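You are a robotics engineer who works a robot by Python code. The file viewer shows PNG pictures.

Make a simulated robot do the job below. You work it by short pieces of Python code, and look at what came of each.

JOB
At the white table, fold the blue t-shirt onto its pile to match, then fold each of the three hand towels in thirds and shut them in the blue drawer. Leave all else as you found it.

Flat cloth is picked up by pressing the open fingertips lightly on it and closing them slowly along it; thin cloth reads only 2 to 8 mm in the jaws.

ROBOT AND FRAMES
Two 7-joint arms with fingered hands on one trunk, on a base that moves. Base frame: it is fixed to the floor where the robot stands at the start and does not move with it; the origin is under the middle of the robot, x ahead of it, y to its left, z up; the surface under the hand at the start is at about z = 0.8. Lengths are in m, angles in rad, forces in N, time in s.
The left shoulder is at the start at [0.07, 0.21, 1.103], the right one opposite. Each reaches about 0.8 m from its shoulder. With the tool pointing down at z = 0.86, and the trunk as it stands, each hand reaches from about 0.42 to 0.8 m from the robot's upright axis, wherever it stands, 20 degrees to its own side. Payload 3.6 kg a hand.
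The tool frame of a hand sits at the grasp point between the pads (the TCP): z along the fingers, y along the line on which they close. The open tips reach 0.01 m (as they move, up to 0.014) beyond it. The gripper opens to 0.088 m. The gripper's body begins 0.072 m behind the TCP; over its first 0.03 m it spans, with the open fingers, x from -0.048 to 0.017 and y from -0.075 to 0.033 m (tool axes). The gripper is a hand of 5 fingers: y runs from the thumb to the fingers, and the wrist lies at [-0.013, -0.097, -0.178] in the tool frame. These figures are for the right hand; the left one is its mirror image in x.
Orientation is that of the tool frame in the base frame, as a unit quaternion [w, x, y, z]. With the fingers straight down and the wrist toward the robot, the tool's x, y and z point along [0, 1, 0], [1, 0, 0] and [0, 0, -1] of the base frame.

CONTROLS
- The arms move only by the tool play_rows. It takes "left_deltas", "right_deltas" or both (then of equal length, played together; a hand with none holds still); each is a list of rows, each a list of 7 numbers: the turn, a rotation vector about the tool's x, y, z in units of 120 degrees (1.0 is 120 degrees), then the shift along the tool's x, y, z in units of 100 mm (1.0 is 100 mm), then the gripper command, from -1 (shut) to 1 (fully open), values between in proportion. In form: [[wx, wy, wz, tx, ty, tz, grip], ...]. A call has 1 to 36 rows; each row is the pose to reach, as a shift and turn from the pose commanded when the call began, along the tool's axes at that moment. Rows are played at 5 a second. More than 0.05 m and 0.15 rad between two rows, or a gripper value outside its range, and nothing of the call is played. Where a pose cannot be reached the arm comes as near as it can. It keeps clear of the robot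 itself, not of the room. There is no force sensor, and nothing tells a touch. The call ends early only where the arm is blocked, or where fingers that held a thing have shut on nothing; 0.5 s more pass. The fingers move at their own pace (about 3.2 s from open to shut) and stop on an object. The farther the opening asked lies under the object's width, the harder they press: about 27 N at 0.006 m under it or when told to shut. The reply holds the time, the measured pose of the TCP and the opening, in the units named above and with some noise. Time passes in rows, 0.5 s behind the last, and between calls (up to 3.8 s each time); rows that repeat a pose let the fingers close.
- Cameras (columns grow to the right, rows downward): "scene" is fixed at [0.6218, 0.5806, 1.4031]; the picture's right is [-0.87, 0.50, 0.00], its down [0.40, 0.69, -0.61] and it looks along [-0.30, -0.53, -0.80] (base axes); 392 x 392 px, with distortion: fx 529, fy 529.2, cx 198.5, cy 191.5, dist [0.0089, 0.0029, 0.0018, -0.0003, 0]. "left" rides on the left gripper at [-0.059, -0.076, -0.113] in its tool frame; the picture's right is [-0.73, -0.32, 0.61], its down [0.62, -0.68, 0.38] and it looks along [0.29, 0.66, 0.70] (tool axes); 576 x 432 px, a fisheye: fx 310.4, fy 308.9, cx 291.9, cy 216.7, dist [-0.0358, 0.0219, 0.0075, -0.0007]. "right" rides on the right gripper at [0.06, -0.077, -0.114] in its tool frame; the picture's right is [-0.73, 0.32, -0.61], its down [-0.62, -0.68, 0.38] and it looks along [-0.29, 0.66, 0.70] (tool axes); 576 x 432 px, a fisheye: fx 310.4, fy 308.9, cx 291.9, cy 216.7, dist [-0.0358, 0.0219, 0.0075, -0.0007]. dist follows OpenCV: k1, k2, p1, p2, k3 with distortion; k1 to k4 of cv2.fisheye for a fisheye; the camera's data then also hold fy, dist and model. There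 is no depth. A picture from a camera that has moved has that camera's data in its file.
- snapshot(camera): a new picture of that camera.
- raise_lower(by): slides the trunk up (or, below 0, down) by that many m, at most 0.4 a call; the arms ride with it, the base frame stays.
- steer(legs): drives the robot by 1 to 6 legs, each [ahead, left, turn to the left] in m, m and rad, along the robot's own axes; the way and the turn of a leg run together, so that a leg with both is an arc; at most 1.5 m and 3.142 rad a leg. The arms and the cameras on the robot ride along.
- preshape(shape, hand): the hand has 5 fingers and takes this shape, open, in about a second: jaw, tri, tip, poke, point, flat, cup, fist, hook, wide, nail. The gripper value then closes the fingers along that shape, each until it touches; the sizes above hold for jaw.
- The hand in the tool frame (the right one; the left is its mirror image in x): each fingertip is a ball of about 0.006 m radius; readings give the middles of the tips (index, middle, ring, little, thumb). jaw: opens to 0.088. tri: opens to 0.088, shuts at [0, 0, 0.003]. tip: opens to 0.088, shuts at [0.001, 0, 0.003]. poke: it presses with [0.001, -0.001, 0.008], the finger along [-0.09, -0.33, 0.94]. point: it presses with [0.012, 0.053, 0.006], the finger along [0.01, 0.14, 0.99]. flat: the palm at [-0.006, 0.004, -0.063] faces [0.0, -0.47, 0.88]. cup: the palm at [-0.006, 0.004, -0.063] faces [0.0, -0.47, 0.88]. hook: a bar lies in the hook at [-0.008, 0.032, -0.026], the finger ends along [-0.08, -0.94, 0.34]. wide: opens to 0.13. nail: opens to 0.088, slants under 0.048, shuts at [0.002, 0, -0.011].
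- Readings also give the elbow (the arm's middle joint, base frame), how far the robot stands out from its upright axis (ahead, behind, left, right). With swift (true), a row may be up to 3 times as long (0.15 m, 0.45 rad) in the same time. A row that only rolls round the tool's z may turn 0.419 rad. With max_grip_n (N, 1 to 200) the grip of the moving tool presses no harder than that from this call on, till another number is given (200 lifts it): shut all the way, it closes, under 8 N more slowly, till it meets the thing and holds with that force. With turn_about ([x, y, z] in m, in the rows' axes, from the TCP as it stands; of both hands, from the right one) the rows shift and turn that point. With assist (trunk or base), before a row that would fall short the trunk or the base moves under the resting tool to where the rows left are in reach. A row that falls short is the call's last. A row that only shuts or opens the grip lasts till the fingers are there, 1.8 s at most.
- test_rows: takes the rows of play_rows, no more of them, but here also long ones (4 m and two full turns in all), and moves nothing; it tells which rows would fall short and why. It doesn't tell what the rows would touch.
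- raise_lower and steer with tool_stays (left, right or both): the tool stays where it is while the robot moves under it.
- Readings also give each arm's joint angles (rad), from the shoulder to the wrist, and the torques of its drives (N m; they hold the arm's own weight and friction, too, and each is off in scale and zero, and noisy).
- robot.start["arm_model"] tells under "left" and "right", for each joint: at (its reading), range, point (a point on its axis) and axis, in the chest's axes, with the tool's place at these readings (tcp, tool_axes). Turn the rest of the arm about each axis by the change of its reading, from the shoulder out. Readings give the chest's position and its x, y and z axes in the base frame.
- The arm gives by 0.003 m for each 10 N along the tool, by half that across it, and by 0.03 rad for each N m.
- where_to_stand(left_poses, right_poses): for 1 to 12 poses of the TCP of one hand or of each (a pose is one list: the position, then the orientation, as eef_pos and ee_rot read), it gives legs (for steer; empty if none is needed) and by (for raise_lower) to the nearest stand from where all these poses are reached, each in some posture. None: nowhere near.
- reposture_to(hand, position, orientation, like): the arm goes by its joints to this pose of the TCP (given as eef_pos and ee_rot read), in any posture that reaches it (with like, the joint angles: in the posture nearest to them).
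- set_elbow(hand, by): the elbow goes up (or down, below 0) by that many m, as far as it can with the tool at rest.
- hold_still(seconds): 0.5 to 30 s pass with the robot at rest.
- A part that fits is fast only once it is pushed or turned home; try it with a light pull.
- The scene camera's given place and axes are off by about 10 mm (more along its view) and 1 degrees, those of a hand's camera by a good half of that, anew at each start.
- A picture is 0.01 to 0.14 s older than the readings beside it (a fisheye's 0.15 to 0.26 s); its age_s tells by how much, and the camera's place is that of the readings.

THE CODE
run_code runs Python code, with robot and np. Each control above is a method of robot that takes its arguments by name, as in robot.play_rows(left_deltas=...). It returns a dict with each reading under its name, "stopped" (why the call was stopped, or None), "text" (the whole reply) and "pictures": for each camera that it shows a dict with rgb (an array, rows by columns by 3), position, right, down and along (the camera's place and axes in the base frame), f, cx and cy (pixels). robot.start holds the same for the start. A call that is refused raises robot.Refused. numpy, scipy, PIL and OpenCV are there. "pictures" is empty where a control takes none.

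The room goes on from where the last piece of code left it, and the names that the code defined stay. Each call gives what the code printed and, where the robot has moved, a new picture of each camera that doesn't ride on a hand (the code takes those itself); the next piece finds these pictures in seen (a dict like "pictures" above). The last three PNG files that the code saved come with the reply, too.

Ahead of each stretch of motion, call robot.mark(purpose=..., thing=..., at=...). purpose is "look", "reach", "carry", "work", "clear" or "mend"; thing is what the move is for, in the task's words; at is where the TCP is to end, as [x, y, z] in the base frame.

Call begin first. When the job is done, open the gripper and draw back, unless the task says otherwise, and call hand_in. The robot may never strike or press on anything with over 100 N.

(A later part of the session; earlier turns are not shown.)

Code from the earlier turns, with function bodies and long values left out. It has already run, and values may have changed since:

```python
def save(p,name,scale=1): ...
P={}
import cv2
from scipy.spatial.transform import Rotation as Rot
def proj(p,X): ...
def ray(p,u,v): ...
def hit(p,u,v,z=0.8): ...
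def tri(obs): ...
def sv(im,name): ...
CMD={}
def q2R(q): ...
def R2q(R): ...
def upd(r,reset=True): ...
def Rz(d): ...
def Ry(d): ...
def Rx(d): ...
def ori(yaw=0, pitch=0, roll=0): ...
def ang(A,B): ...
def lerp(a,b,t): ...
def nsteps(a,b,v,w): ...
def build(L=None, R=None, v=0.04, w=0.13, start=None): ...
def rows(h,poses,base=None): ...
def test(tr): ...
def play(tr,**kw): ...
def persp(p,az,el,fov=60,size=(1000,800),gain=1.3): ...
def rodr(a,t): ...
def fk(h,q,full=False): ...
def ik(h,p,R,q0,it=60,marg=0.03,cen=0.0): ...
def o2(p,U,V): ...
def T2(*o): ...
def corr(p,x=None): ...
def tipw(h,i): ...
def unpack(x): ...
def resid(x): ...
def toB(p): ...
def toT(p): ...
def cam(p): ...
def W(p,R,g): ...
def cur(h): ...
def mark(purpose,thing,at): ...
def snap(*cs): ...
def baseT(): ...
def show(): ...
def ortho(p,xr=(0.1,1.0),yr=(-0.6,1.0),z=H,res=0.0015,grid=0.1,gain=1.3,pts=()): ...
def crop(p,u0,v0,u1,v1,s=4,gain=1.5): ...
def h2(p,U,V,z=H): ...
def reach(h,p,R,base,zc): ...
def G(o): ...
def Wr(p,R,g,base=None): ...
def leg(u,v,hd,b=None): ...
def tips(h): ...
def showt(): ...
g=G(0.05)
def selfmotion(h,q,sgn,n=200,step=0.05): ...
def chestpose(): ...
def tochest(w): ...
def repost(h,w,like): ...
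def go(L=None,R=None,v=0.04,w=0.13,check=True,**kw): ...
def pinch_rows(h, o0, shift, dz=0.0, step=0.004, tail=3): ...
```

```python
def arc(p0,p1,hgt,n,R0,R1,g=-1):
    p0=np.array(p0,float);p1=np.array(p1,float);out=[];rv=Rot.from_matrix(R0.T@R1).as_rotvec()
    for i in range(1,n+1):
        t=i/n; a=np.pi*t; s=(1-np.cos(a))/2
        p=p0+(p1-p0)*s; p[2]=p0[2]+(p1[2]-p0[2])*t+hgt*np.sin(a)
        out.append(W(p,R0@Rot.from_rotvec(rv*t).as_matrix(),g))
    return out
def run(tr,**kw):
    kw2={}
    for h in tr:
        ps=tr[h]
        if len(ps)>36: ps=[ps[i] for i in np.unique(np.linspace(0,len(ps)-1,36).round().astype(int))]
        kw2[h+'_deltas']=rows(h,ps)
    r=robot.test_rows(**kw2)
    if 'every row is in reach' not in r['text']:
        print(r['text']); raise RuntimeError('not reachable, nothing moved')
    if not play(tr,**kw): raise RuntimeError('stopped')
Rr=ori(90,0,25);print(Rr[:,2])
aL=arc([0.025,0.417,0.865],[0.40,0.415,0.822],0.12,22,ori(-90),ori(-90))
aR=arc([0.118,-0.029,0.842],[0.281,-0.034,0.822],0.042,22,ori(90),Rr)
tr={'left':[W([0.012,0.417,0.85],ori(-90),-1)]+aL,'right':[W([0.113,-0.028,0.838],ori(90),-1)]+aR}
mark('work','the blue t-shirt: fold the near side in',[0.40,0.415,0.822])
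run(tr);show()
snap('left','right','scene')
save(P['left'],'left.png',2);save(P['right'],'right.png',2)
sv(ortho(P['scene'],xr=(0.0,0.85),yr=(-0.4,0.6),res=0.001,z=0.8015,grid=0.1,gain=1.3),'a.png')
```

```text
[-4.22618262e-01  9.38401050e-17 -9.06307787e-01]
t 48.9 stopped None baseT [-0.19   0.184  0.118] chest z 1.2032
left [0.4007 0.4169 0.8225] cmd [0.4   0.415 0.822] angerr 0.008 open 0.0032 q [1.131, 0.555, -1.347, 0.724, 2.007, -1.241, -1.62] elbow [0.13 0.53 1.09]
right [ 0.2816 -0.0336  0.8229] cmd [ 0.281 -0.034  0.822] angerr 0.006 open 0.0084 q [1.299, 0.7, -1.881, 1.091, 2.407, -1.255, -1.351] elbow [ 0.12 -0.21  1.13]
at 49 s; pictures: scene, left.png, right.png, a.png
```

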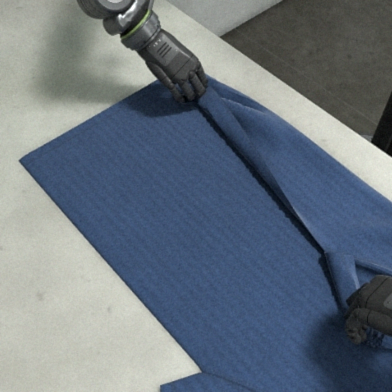

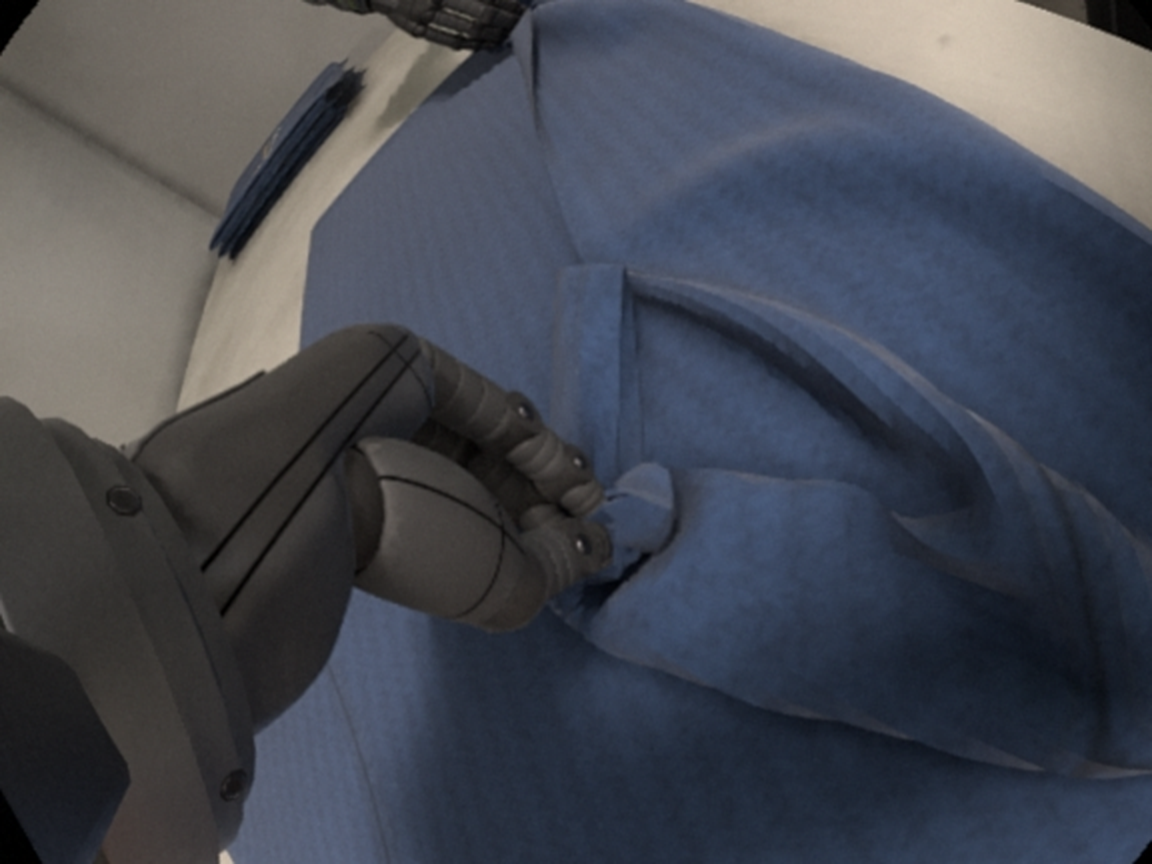

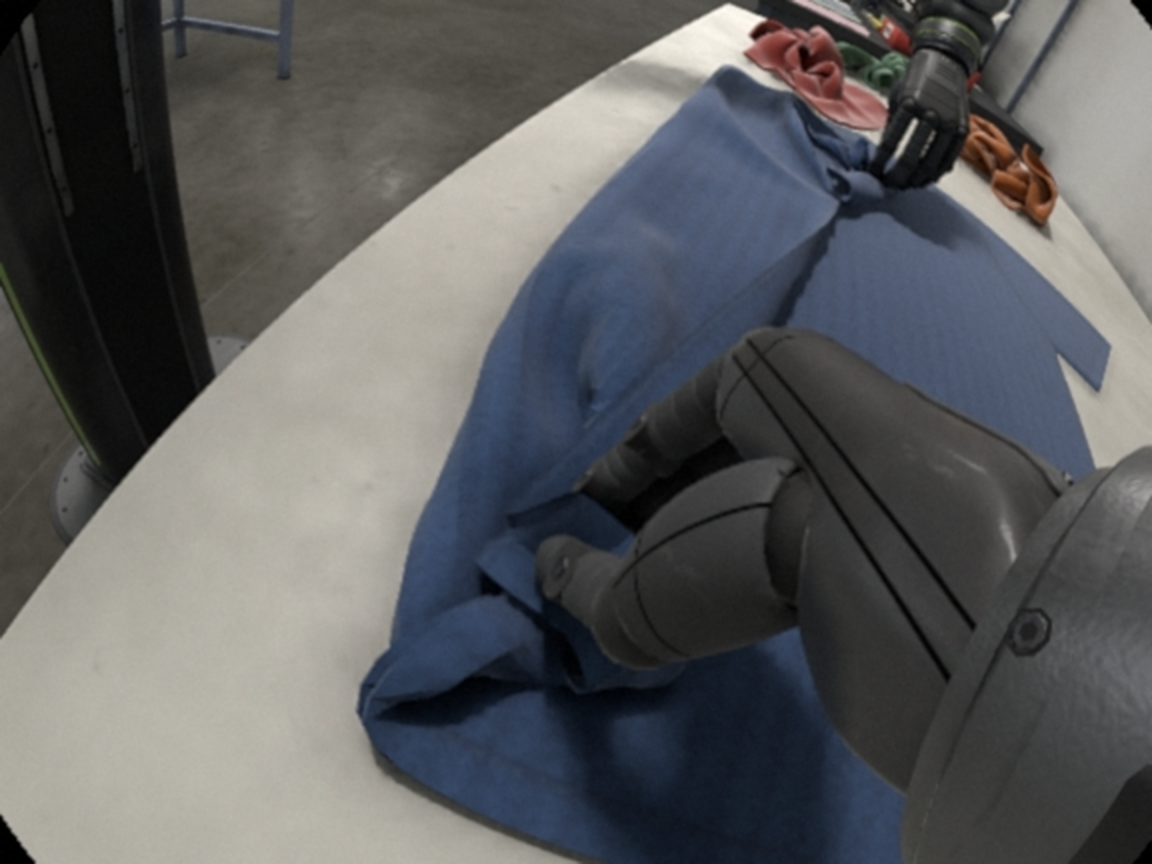

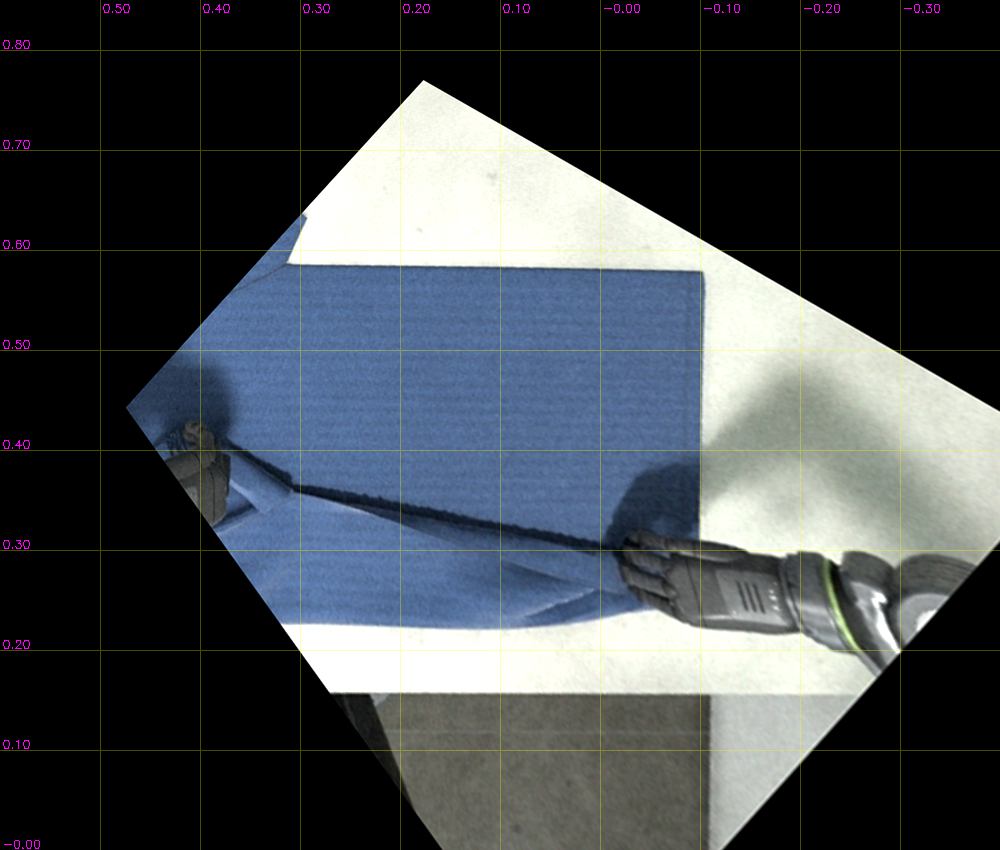

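```python
sv(ortho(P['right'],xr=(0.1,0.75),yr=(-0.2,0.9),res=0.001,z=0.803,grid=0.05,gain=1.5),'a.png')
sv(ortho(P['left'],xr=(0.1,0.75),yr=(-0.2,0.9),res=0.001,z=0.806,grid=0.05,gain=1.5),'b.png')
print(P['left']['position'],P['right']['position'])
```

```text
[0.33441144 0.49898972 0.94273063] [ 0.27939226 -0.10782599  0.9557128 ]
at 49 s; pictures: a.png, b.png
```

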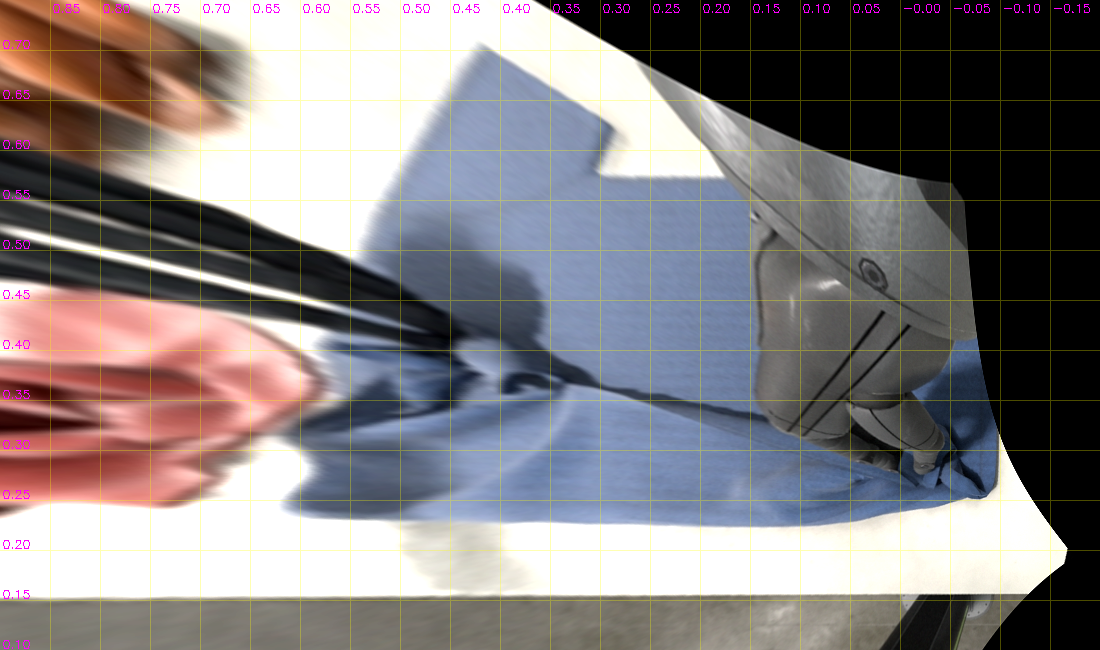

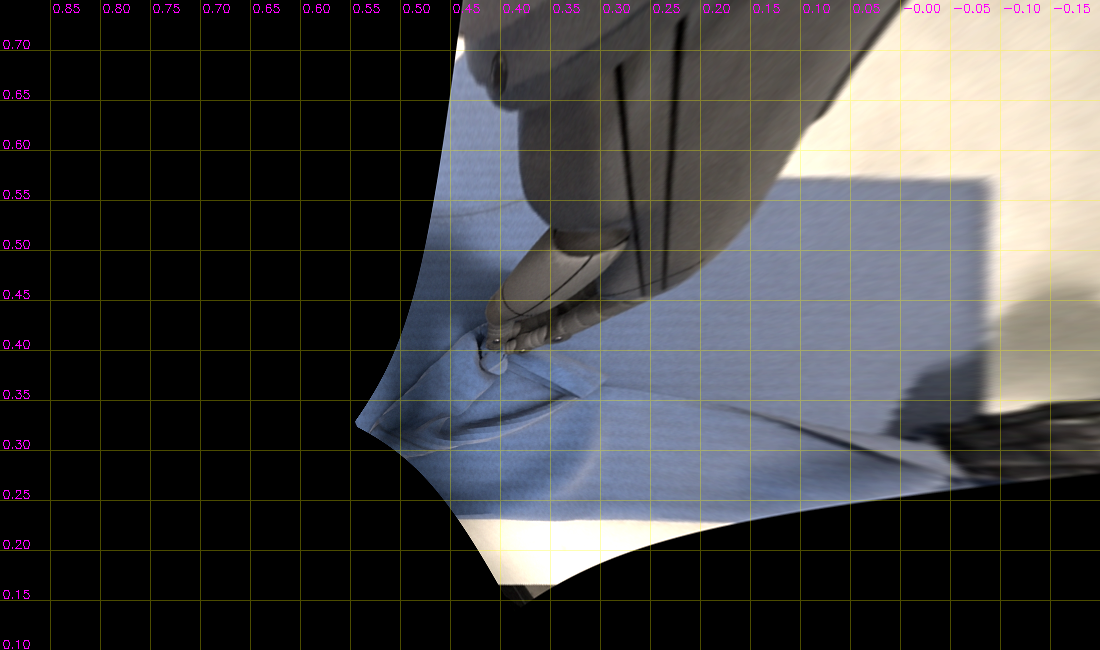

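```python
mark('mend','the blue t-shirt: lay the near side again, 3 cm shorter',[0.352,0.415,0.825])
Lw=[W([0.33,0.416,0.90],ori(-90),-1),W([0.24,0.417,0.945],ori(-90),-1),W([0.175,0.417,0.953],ori(-90),-1),W([0.27,0.417,0.915],ori(-90,0,-8),-1),W([0.352,0.415,0.826],ori(-90,0,-15),-1)]
Rw=[W([0.245,-0.036,0.855],ori(90,0,25),-1),W([0.195,-0.038,0.872],ori(90,0,25),-1),W([0.16,-0.038,0.868],ori(90,0,25),-1),W([0.21,-0.04,0.862],ori(90,0,37),-1),W([0.245,-0.04,0.832],ori(90,0,45),-1)]
go(Lw,Rw,v=0.026);show()
snap('left','right','scene')
save(P['left'],'left.png',2);save(P['right'],'right.png',2)
sv(ortho(P['right'],xr=(0.1,0.75),yr=(-0.2,0.9),res=0.001,z=0.803,grid=0.05,gain=1.5),'a.png')
```

```text
right hand would fall short: row 20, 21 (row 20: joint 5, 6 at its end (1 is at the shoulder); short by 0.003 m and 0.017 rad; no clear posture reaches the last pose from here; it does with the base 0.1 m ahead and 0.0 to the left; it does with the tool turned by [0.175, -0.157, -0.122] rad about the base axes; with assist the robot looks for a place from which the rows are in reach)
left fingertips at the last pose, as now bent (base frame): [[0.255, 0.468, 0.824], [0.268, 0.471, 0.821], [0.282, 0.481, 0.82], [0.297, 0.483, 0.827], [0.258, 0.48, 0.827]]
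right fingertips at the last pose, as now bent (base frame): [[0.243, 0.024, 0.831], [0.251, 0.024, 0.823], [0.263, 0.021, 0.816], [0.279, 0.027, 0.814], [0.249, 0.012, 0.834]]
Traceback (most recent call last):
  File "code30", line 5, in <module>
    go(Lw,Rw,v=0.026);show()
    ~~^^^^^^^^^^^^^^^
  File "code25", line 12, in go
    print(r['text']); raise RuntimeError('not reachable, nothing moved')
                      ^^^^^^^^^^^^^^^^^^^^^^^^^^^^^^^^^^^^^^^^^^^^^^^^^^
RuntimeError: not reachable, nothing moved
at 49 s; pictures: scene
```

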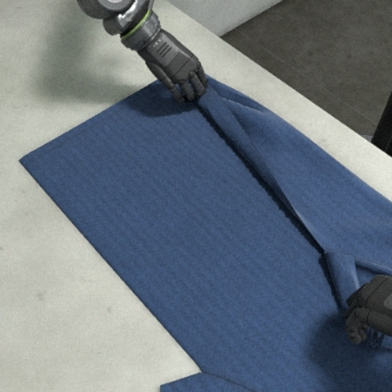

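```python
Rw[3]=W([0.21,-0.04,0.862],ori(90,0,30),-1);Rw[4]=W([0.243,-0.04,0.829],ori(90,0,33),-1)
go(Lw,Rw,v=0.026);show()
snap('left','right','scene')
save(P['left'],'left.png',2);save(P['right'],'right.png',2)
sv(ortho(P['right'],xr=(0.1,0.75),yr=(-0.2,0.9),res=0.001,z=0.803,grid=0.05,gain=1.5),'a.png')
```

```text
t 54.3 stopped None baseT [-0.19   0.184  0.118] chest z 1.203
left [0.352  0.4171 0.8266] cmd [0.352 0.415 0.826] angerr 0.009 open 0.0032 q [1.196, 0.565, -1.559, 0.735, 2.182, -1.386, -1.499] elbow [0.13 0.53 1.1 ]
right [ 0.2442 -0.0396  0.8289] cmd [ 0.243 -0.04   0.829] angerr 0.008 open 0.0084 q [1.306, 0.745, -1.927, 1.168, 2.445, -1.312, -1.283] elbow [ 0.12 -0.22  1.13]
at 54 s; pictures: scene, left.png, right.png, a.png
```

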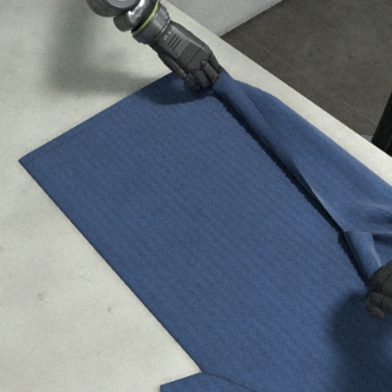

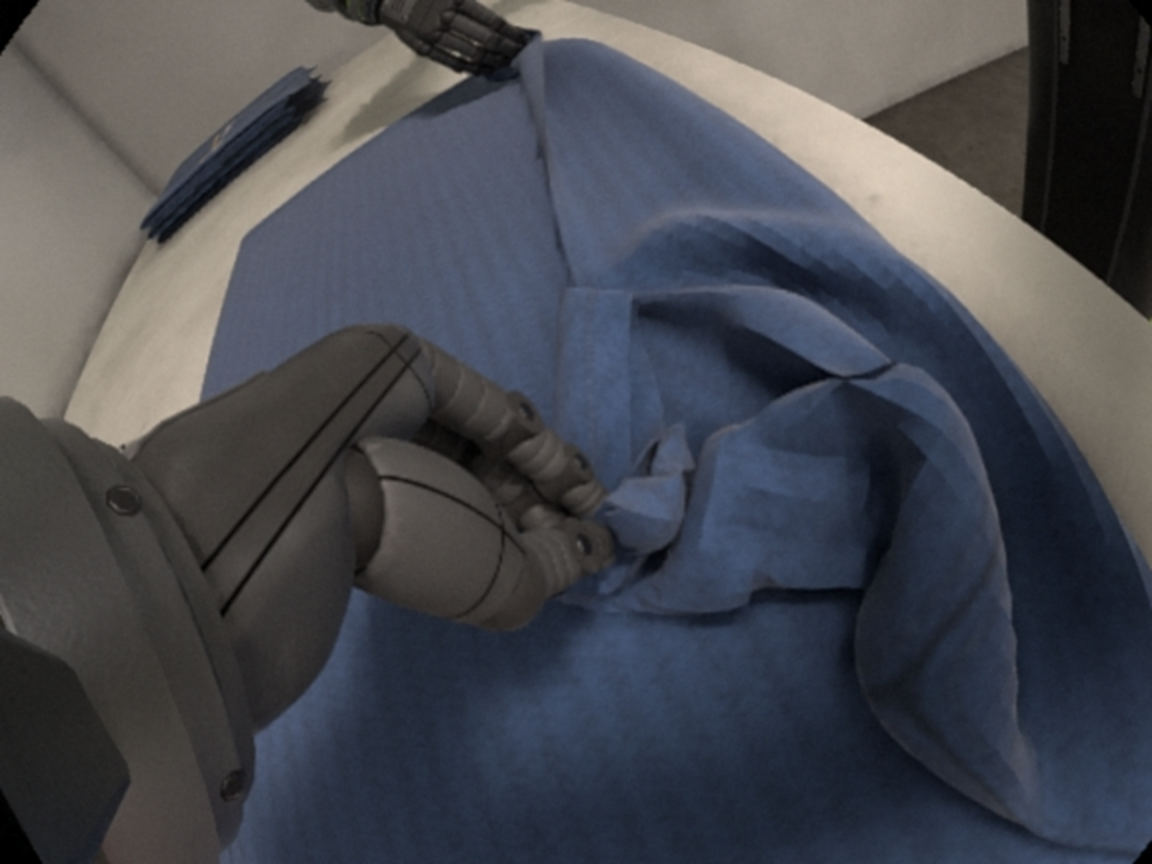

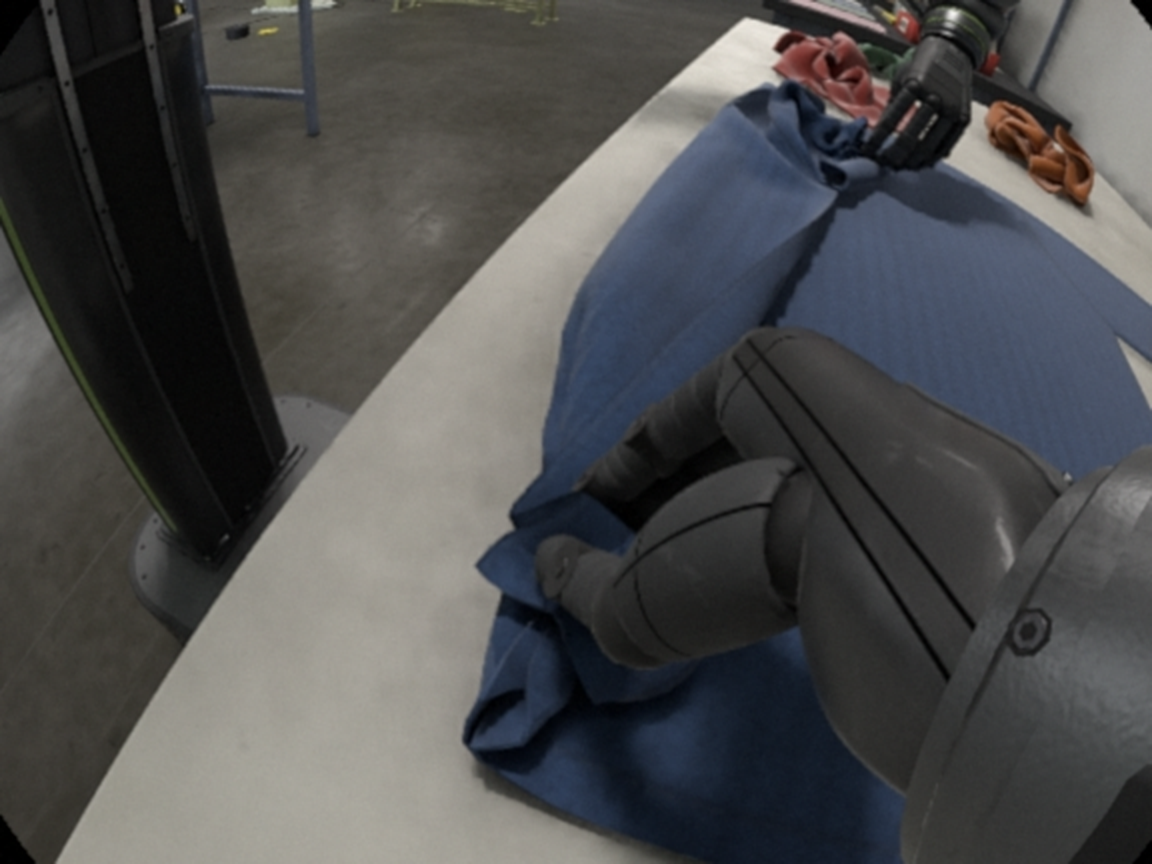

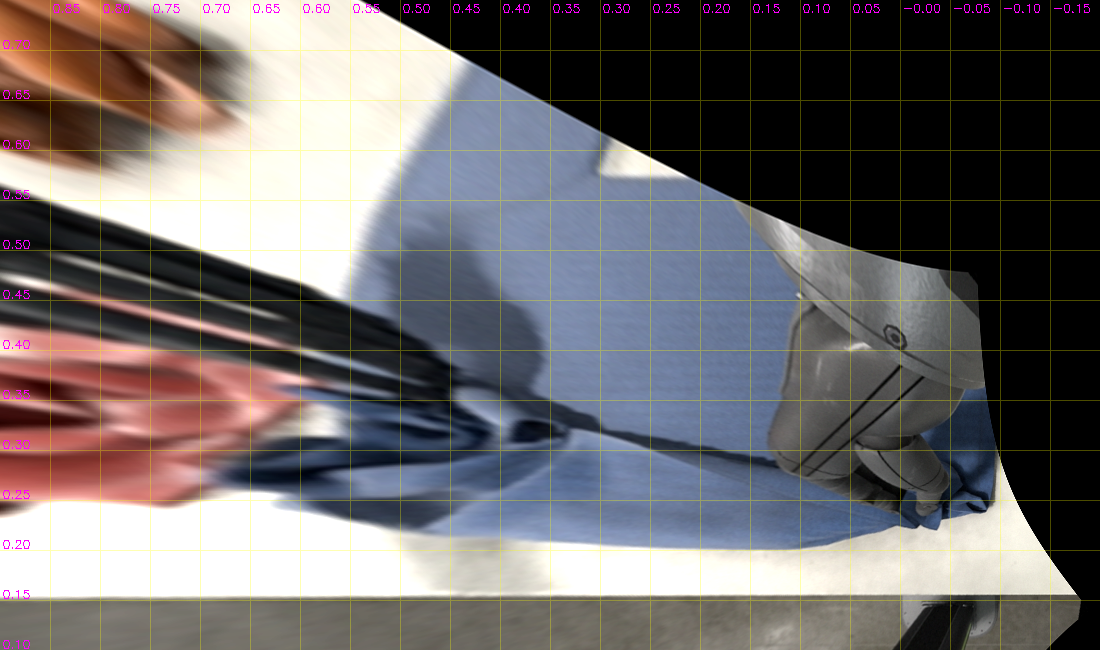

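```python
mark('work','the blue t-shirt: straighten the near sleeve',[0.392,0.385,0.822])
go([W([0.392,0.385,0.822],ori(-90,0,-3),-1)],[W([0.25,-0.04,0.826],ori(90,0,33),-1)],v=0.018)
mark('clear','the blue t-shirt',[0.30,-0.06,0.93])
go([W([0.392,0.385,0.822],ori(-90,0,-3),G(0.025)),W([0.395,0.395,0.824],ori(-90,0,-3),G(0.05)),W([0.39,0.40,0.93],ori(-90),G(0.05))],
   [W([0.25,-0.048,0.826],ori(90,0,33),G(0.025)),W([0.253,-0.06,0.828],ori(90,0,33),G(0.05)),W([0.30,-0.06,0.93],ori(90),G(0.05))],v=[0.002,0.003,0.03])
show()
snap('left','right','scene')
save(P['left'],'left.png',2);save(P['right'],'right.png',2)
sv(ortho(P['scene'],xr=(0.0,0.85),yr=(-0.4,0.6),res=0.001,z=0.8015,grid=0.1,gain=1.3),'a.png')
```

```text
t 59.3 stopped None baseT [-0.19   0.184  0.118] chest z 1.2029
left [0.39   0.4015 0.9308] cmd [0.39 0.4  0.93] angerr 0.007 open 0.0493 q [1.36, 0.737, -1.501, 1.112, 2.093, -1.239, -1.346] elbow [0.12 0.58 1.15]
right [ 0.3012 -0.0585  0.9305] cmd [ 0.3  -0.06  0.93] angerr 0.006 open 0.0487 q [1.56, 1.047, -1.848, 1.614, 2.187, -1.002, -1.269] elbow [ 0.06 -0.28  1.19]
at 59 s; pictures: scene, left.png, right.png, a.png
```

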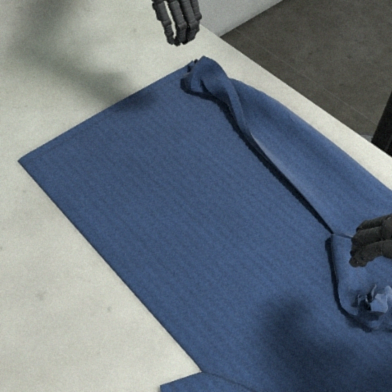

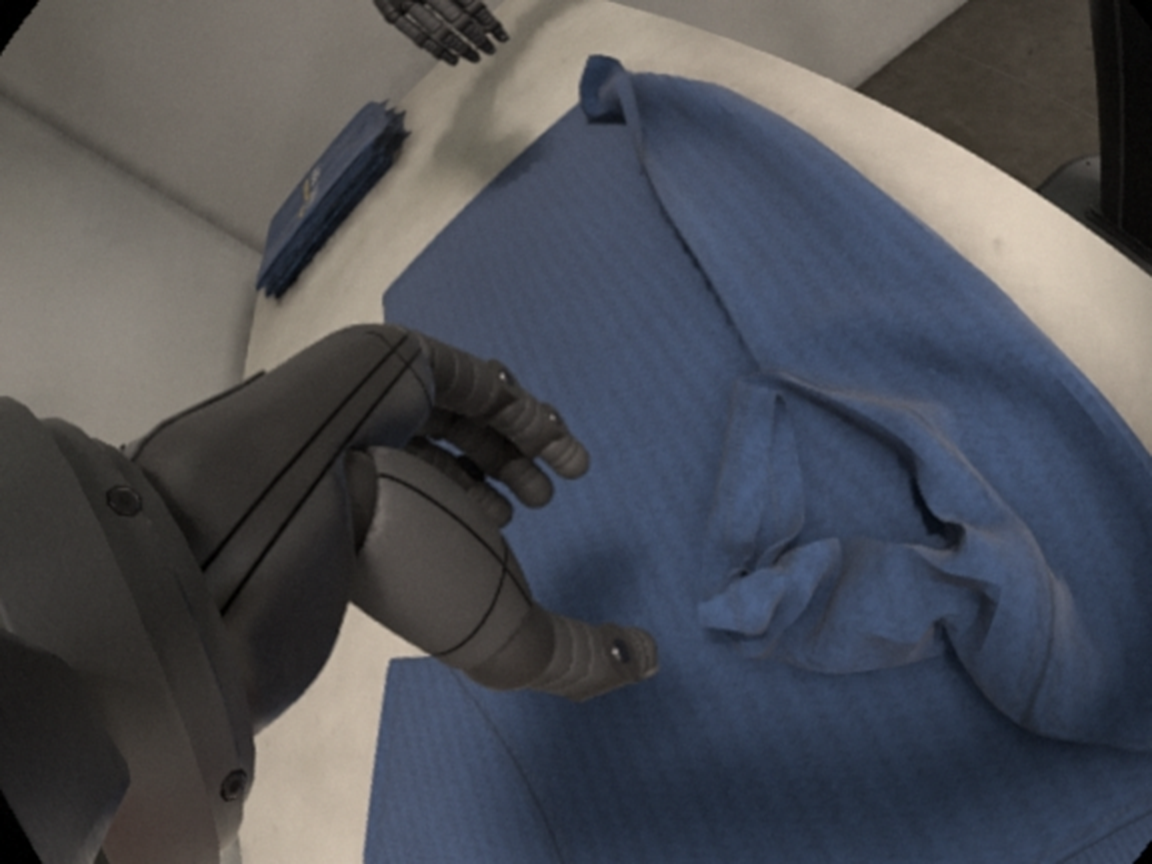

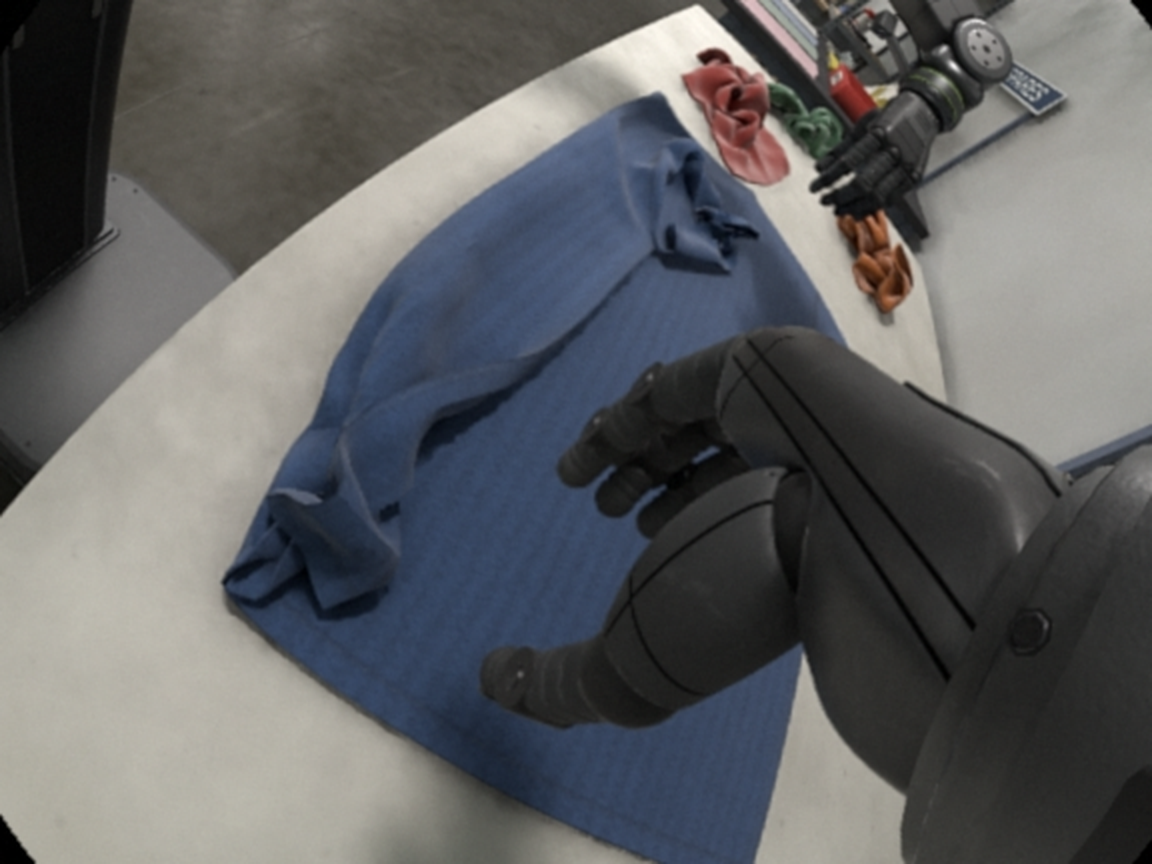

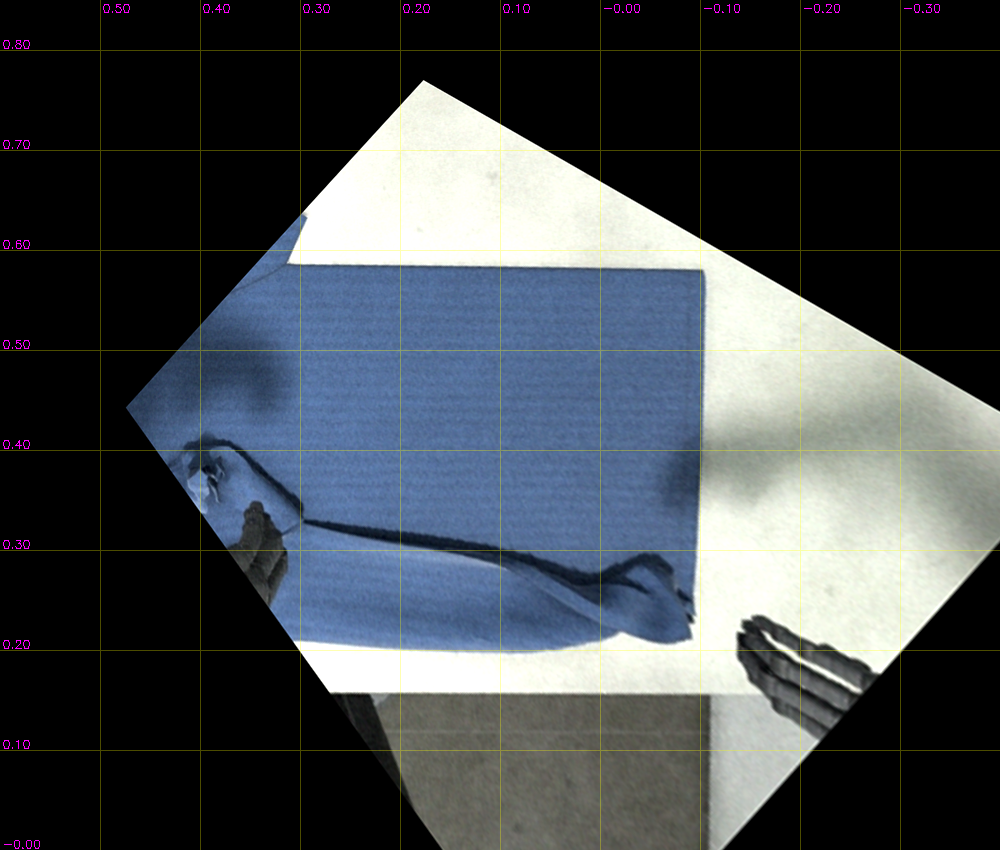

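```python
L6,R6,S6=P['left'],P['right'],P['scene']
def enh(im,lo=1,hi=99.5):
    g=im.astype(float);m=(g[...,2]>g[...,0]*1.25)
    l=g.mean(2); a,b=np.percentile(l[m],[lo,hi]) if m.sum()>50 else (0,255)
    return np.clip((g-a*0.6)/(b-a*0.6)*190,0,255).astype(np.uint8)
sv(enh(crop(R6,95,160,290,330,6,1)),'a.png')
sv(enh(crop(L6,330,160,576,400,4,1)),'b.png')
sv(np.hstack([enh(crop(S6,160,40,290,190,5,1)),enh(crop(S6,292,200,392,350,5,1))]),'c.png')
```

```text
at 59 s; pictures: a.png, b.png, c.png
```

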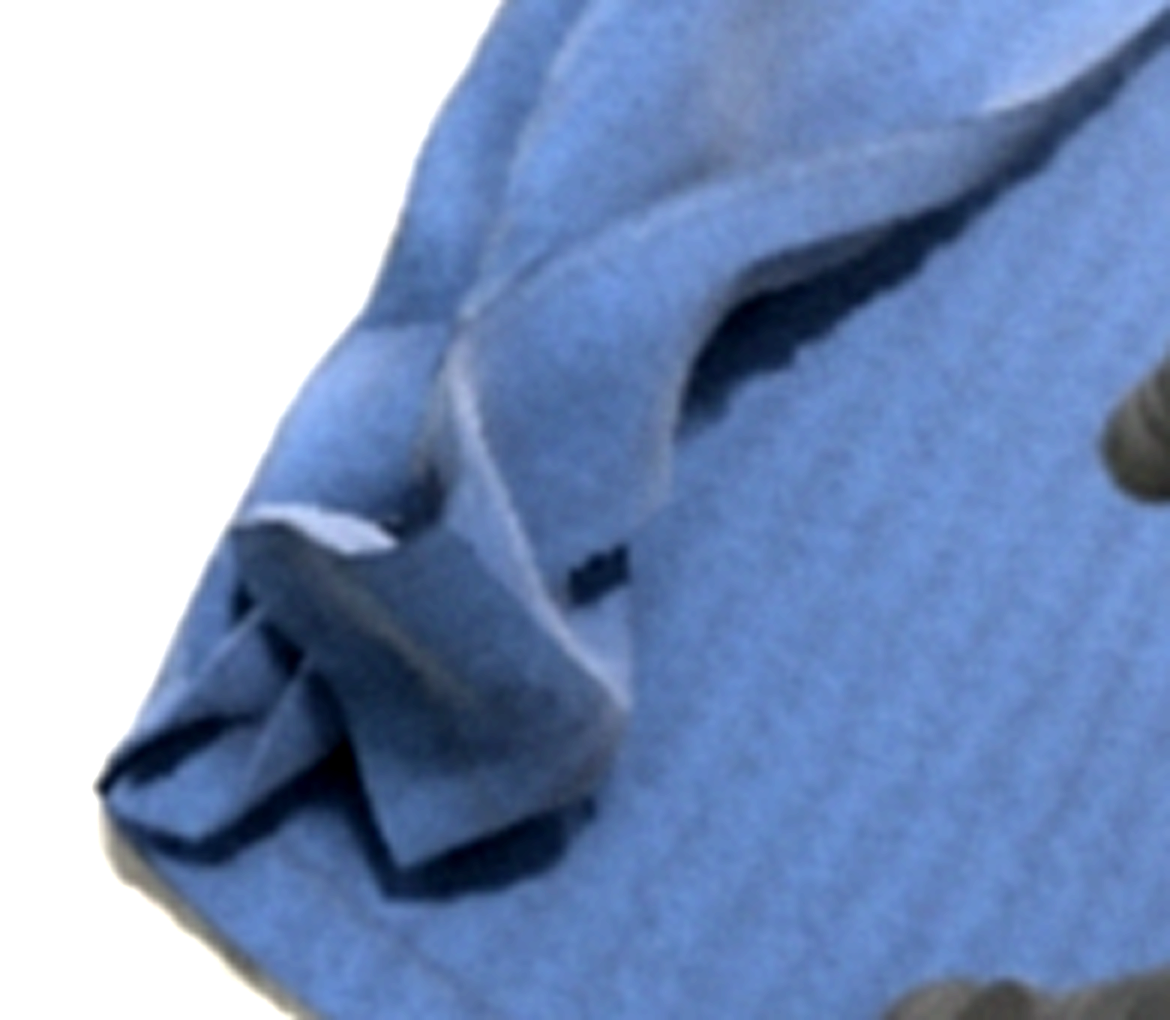

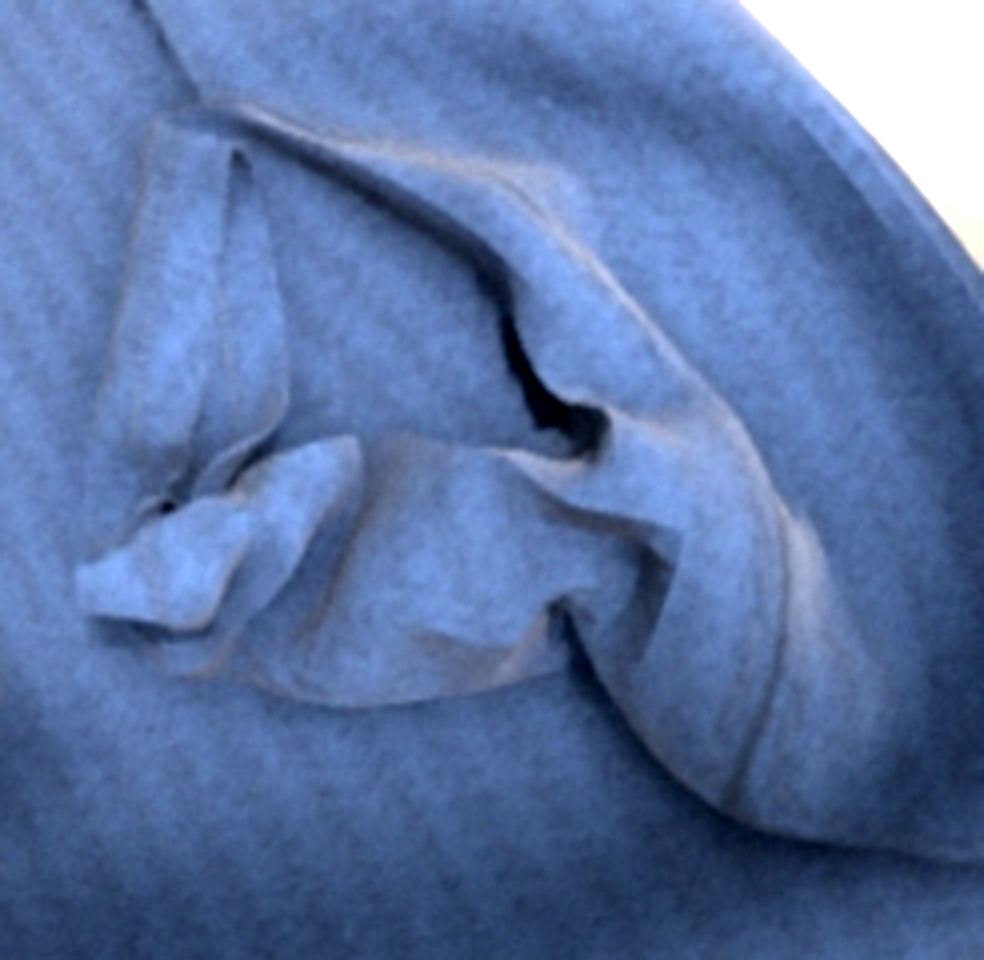

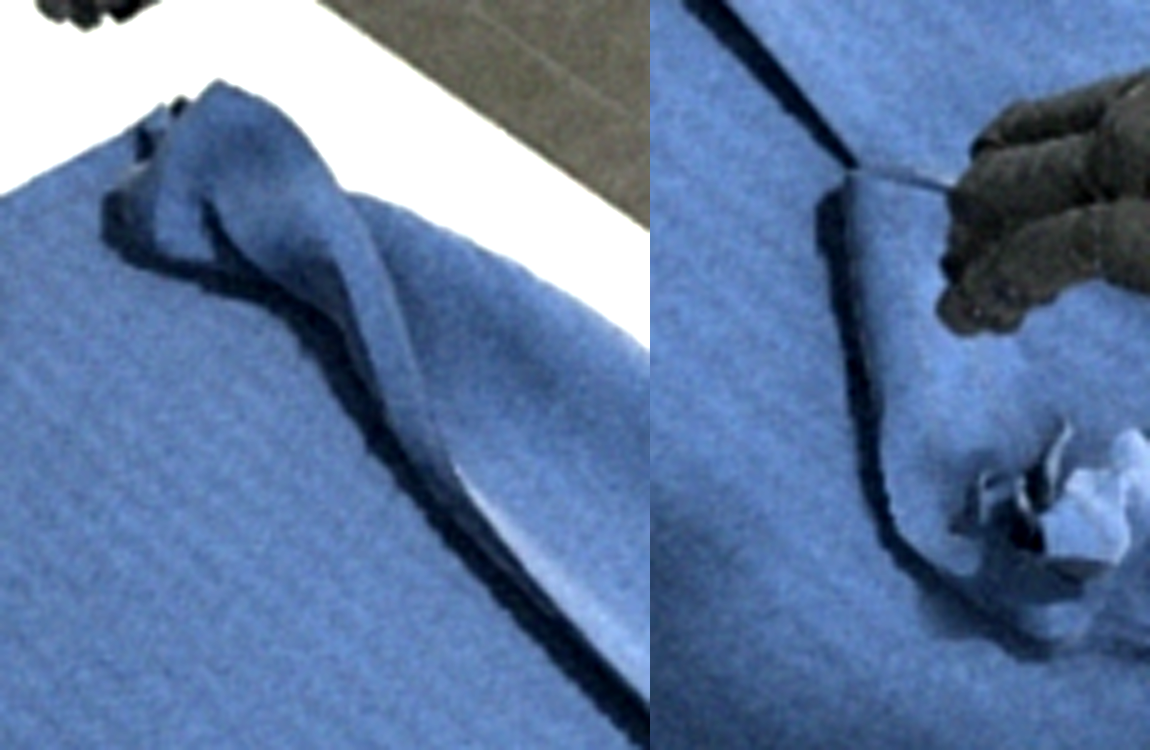

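```python
def T1(*o):
    X,r=tri(o); print(X.round(4),np.round(r,4)); return X
def cp(p,U,V,u0,v0,s): return (p,u0+(U+.5)/s-.5,v0+(V+.5)/s-.5)
a=lambda U,V:cp(R6,U,V,95,160,6); s_=lambda U,V:cp(S6,U,V,160,40,5)
T1(a(240,525),s_(218,80))
T1(a(625,710),s_(160,255));T1(a(625,710),s_(205,200))
T1(a(405,865),s_(125,190));T1(a(405,865),s_(140,135))
T1(a(455,340),s_(335,200));T1(a(100,790),s_(185,100))
def epi(p,o,u0,v0,u1,v1,s,zs=np.arange(0.80,0.861,0.01)):
    im=enh(crop(p,u0,v0,u1,v1,s,1))
    cols=[(255,0,0),(0,255,0),(255,255,0),(255,0,255),(0,255,255),(255,128,0)]
    for k,(q,u,v) in enumerate(o):
        for z in zs:
            X=hit(q,u,v,z);uu,vv,_=proj(p,X);c=(int((uu-u0+.5)*s),int((vv-v0+.5)*s));cv2.circle(im,c,2,cols[k%6],-1)
            cv2.putText(im,'%d'%round((z-0.8)*100),(c[0]+3,c[1]),0,0.35,cols[k%6],1)
    return im
oo=[a(240,525),a(405,865),a(625,710),a(455,340),a(400,545),a(100,790)]
sv(epi(S6,oo,165,40,255,130,10),'a.png');sv(epi(L6,oo,270,10,350,90,11),'b.png')
```

```text
[ 0.238  -0.0579  0.8374] [0.0037 0.0037]
[ 0.2923 -0.0318  0.8099] [0.0001 0.0001]
[ 0.2826 -0.033   0.8258] [0.0083 0.0083]
[ 0.2776 -0.0677  0.805 ] [0.001 0.001]
[ 0.2723 -0.0705  0.8238] [0.0043 0.0043]
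[ 0.2402 -0.0059  0.8188] [0.0018 0.0018]
[ 0.2371 -0.0848  0.8095] [0.0029 0.0029]
at 59 s; pictures: a.png, b.png
```

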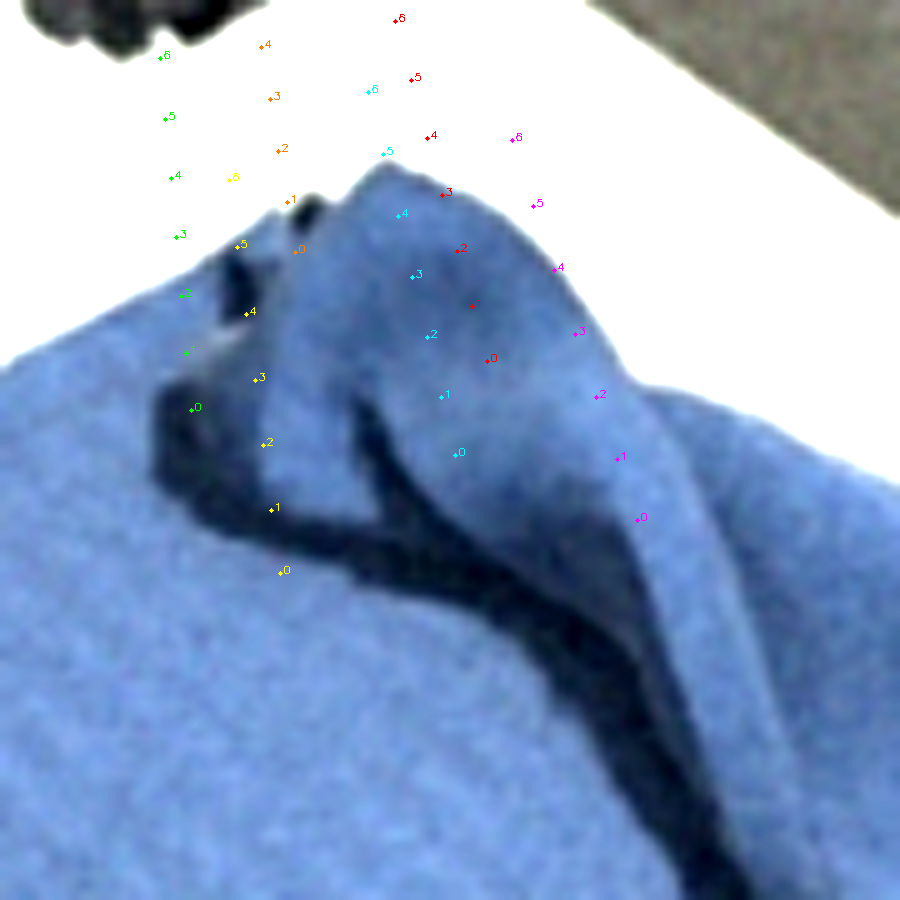

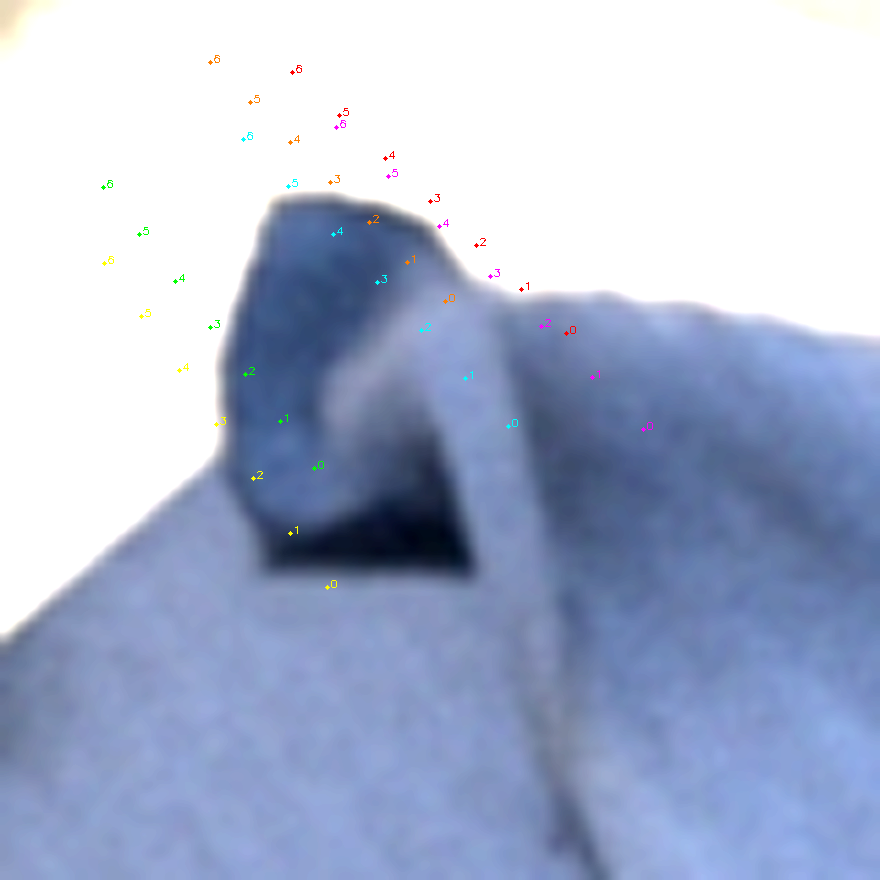

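```python
b=lambda U,V:cp(L6,U,V,330,160,4)
oo=[b(80,595),b(205,625),b(355,440),b(248,515),b(235,150),b(160,120)]
sv(epi(R6,oo,310,60,400,150,10),'a.png');sv(epi(S6,oo,317,220,392,340,8),'b.png');sv(enh(crop(L6,340,250,440,345,9,1)),'c.png')
print(hit(*a(400,545),0.847),hit(*a(240,525),0.833))
```

```text
[ 0.25151272 -0.0483573   0.847     ] [ 0.23469992 -0.05405309  0.833     ]
at 59 s; pictures: a.png, b.png, c.png
```

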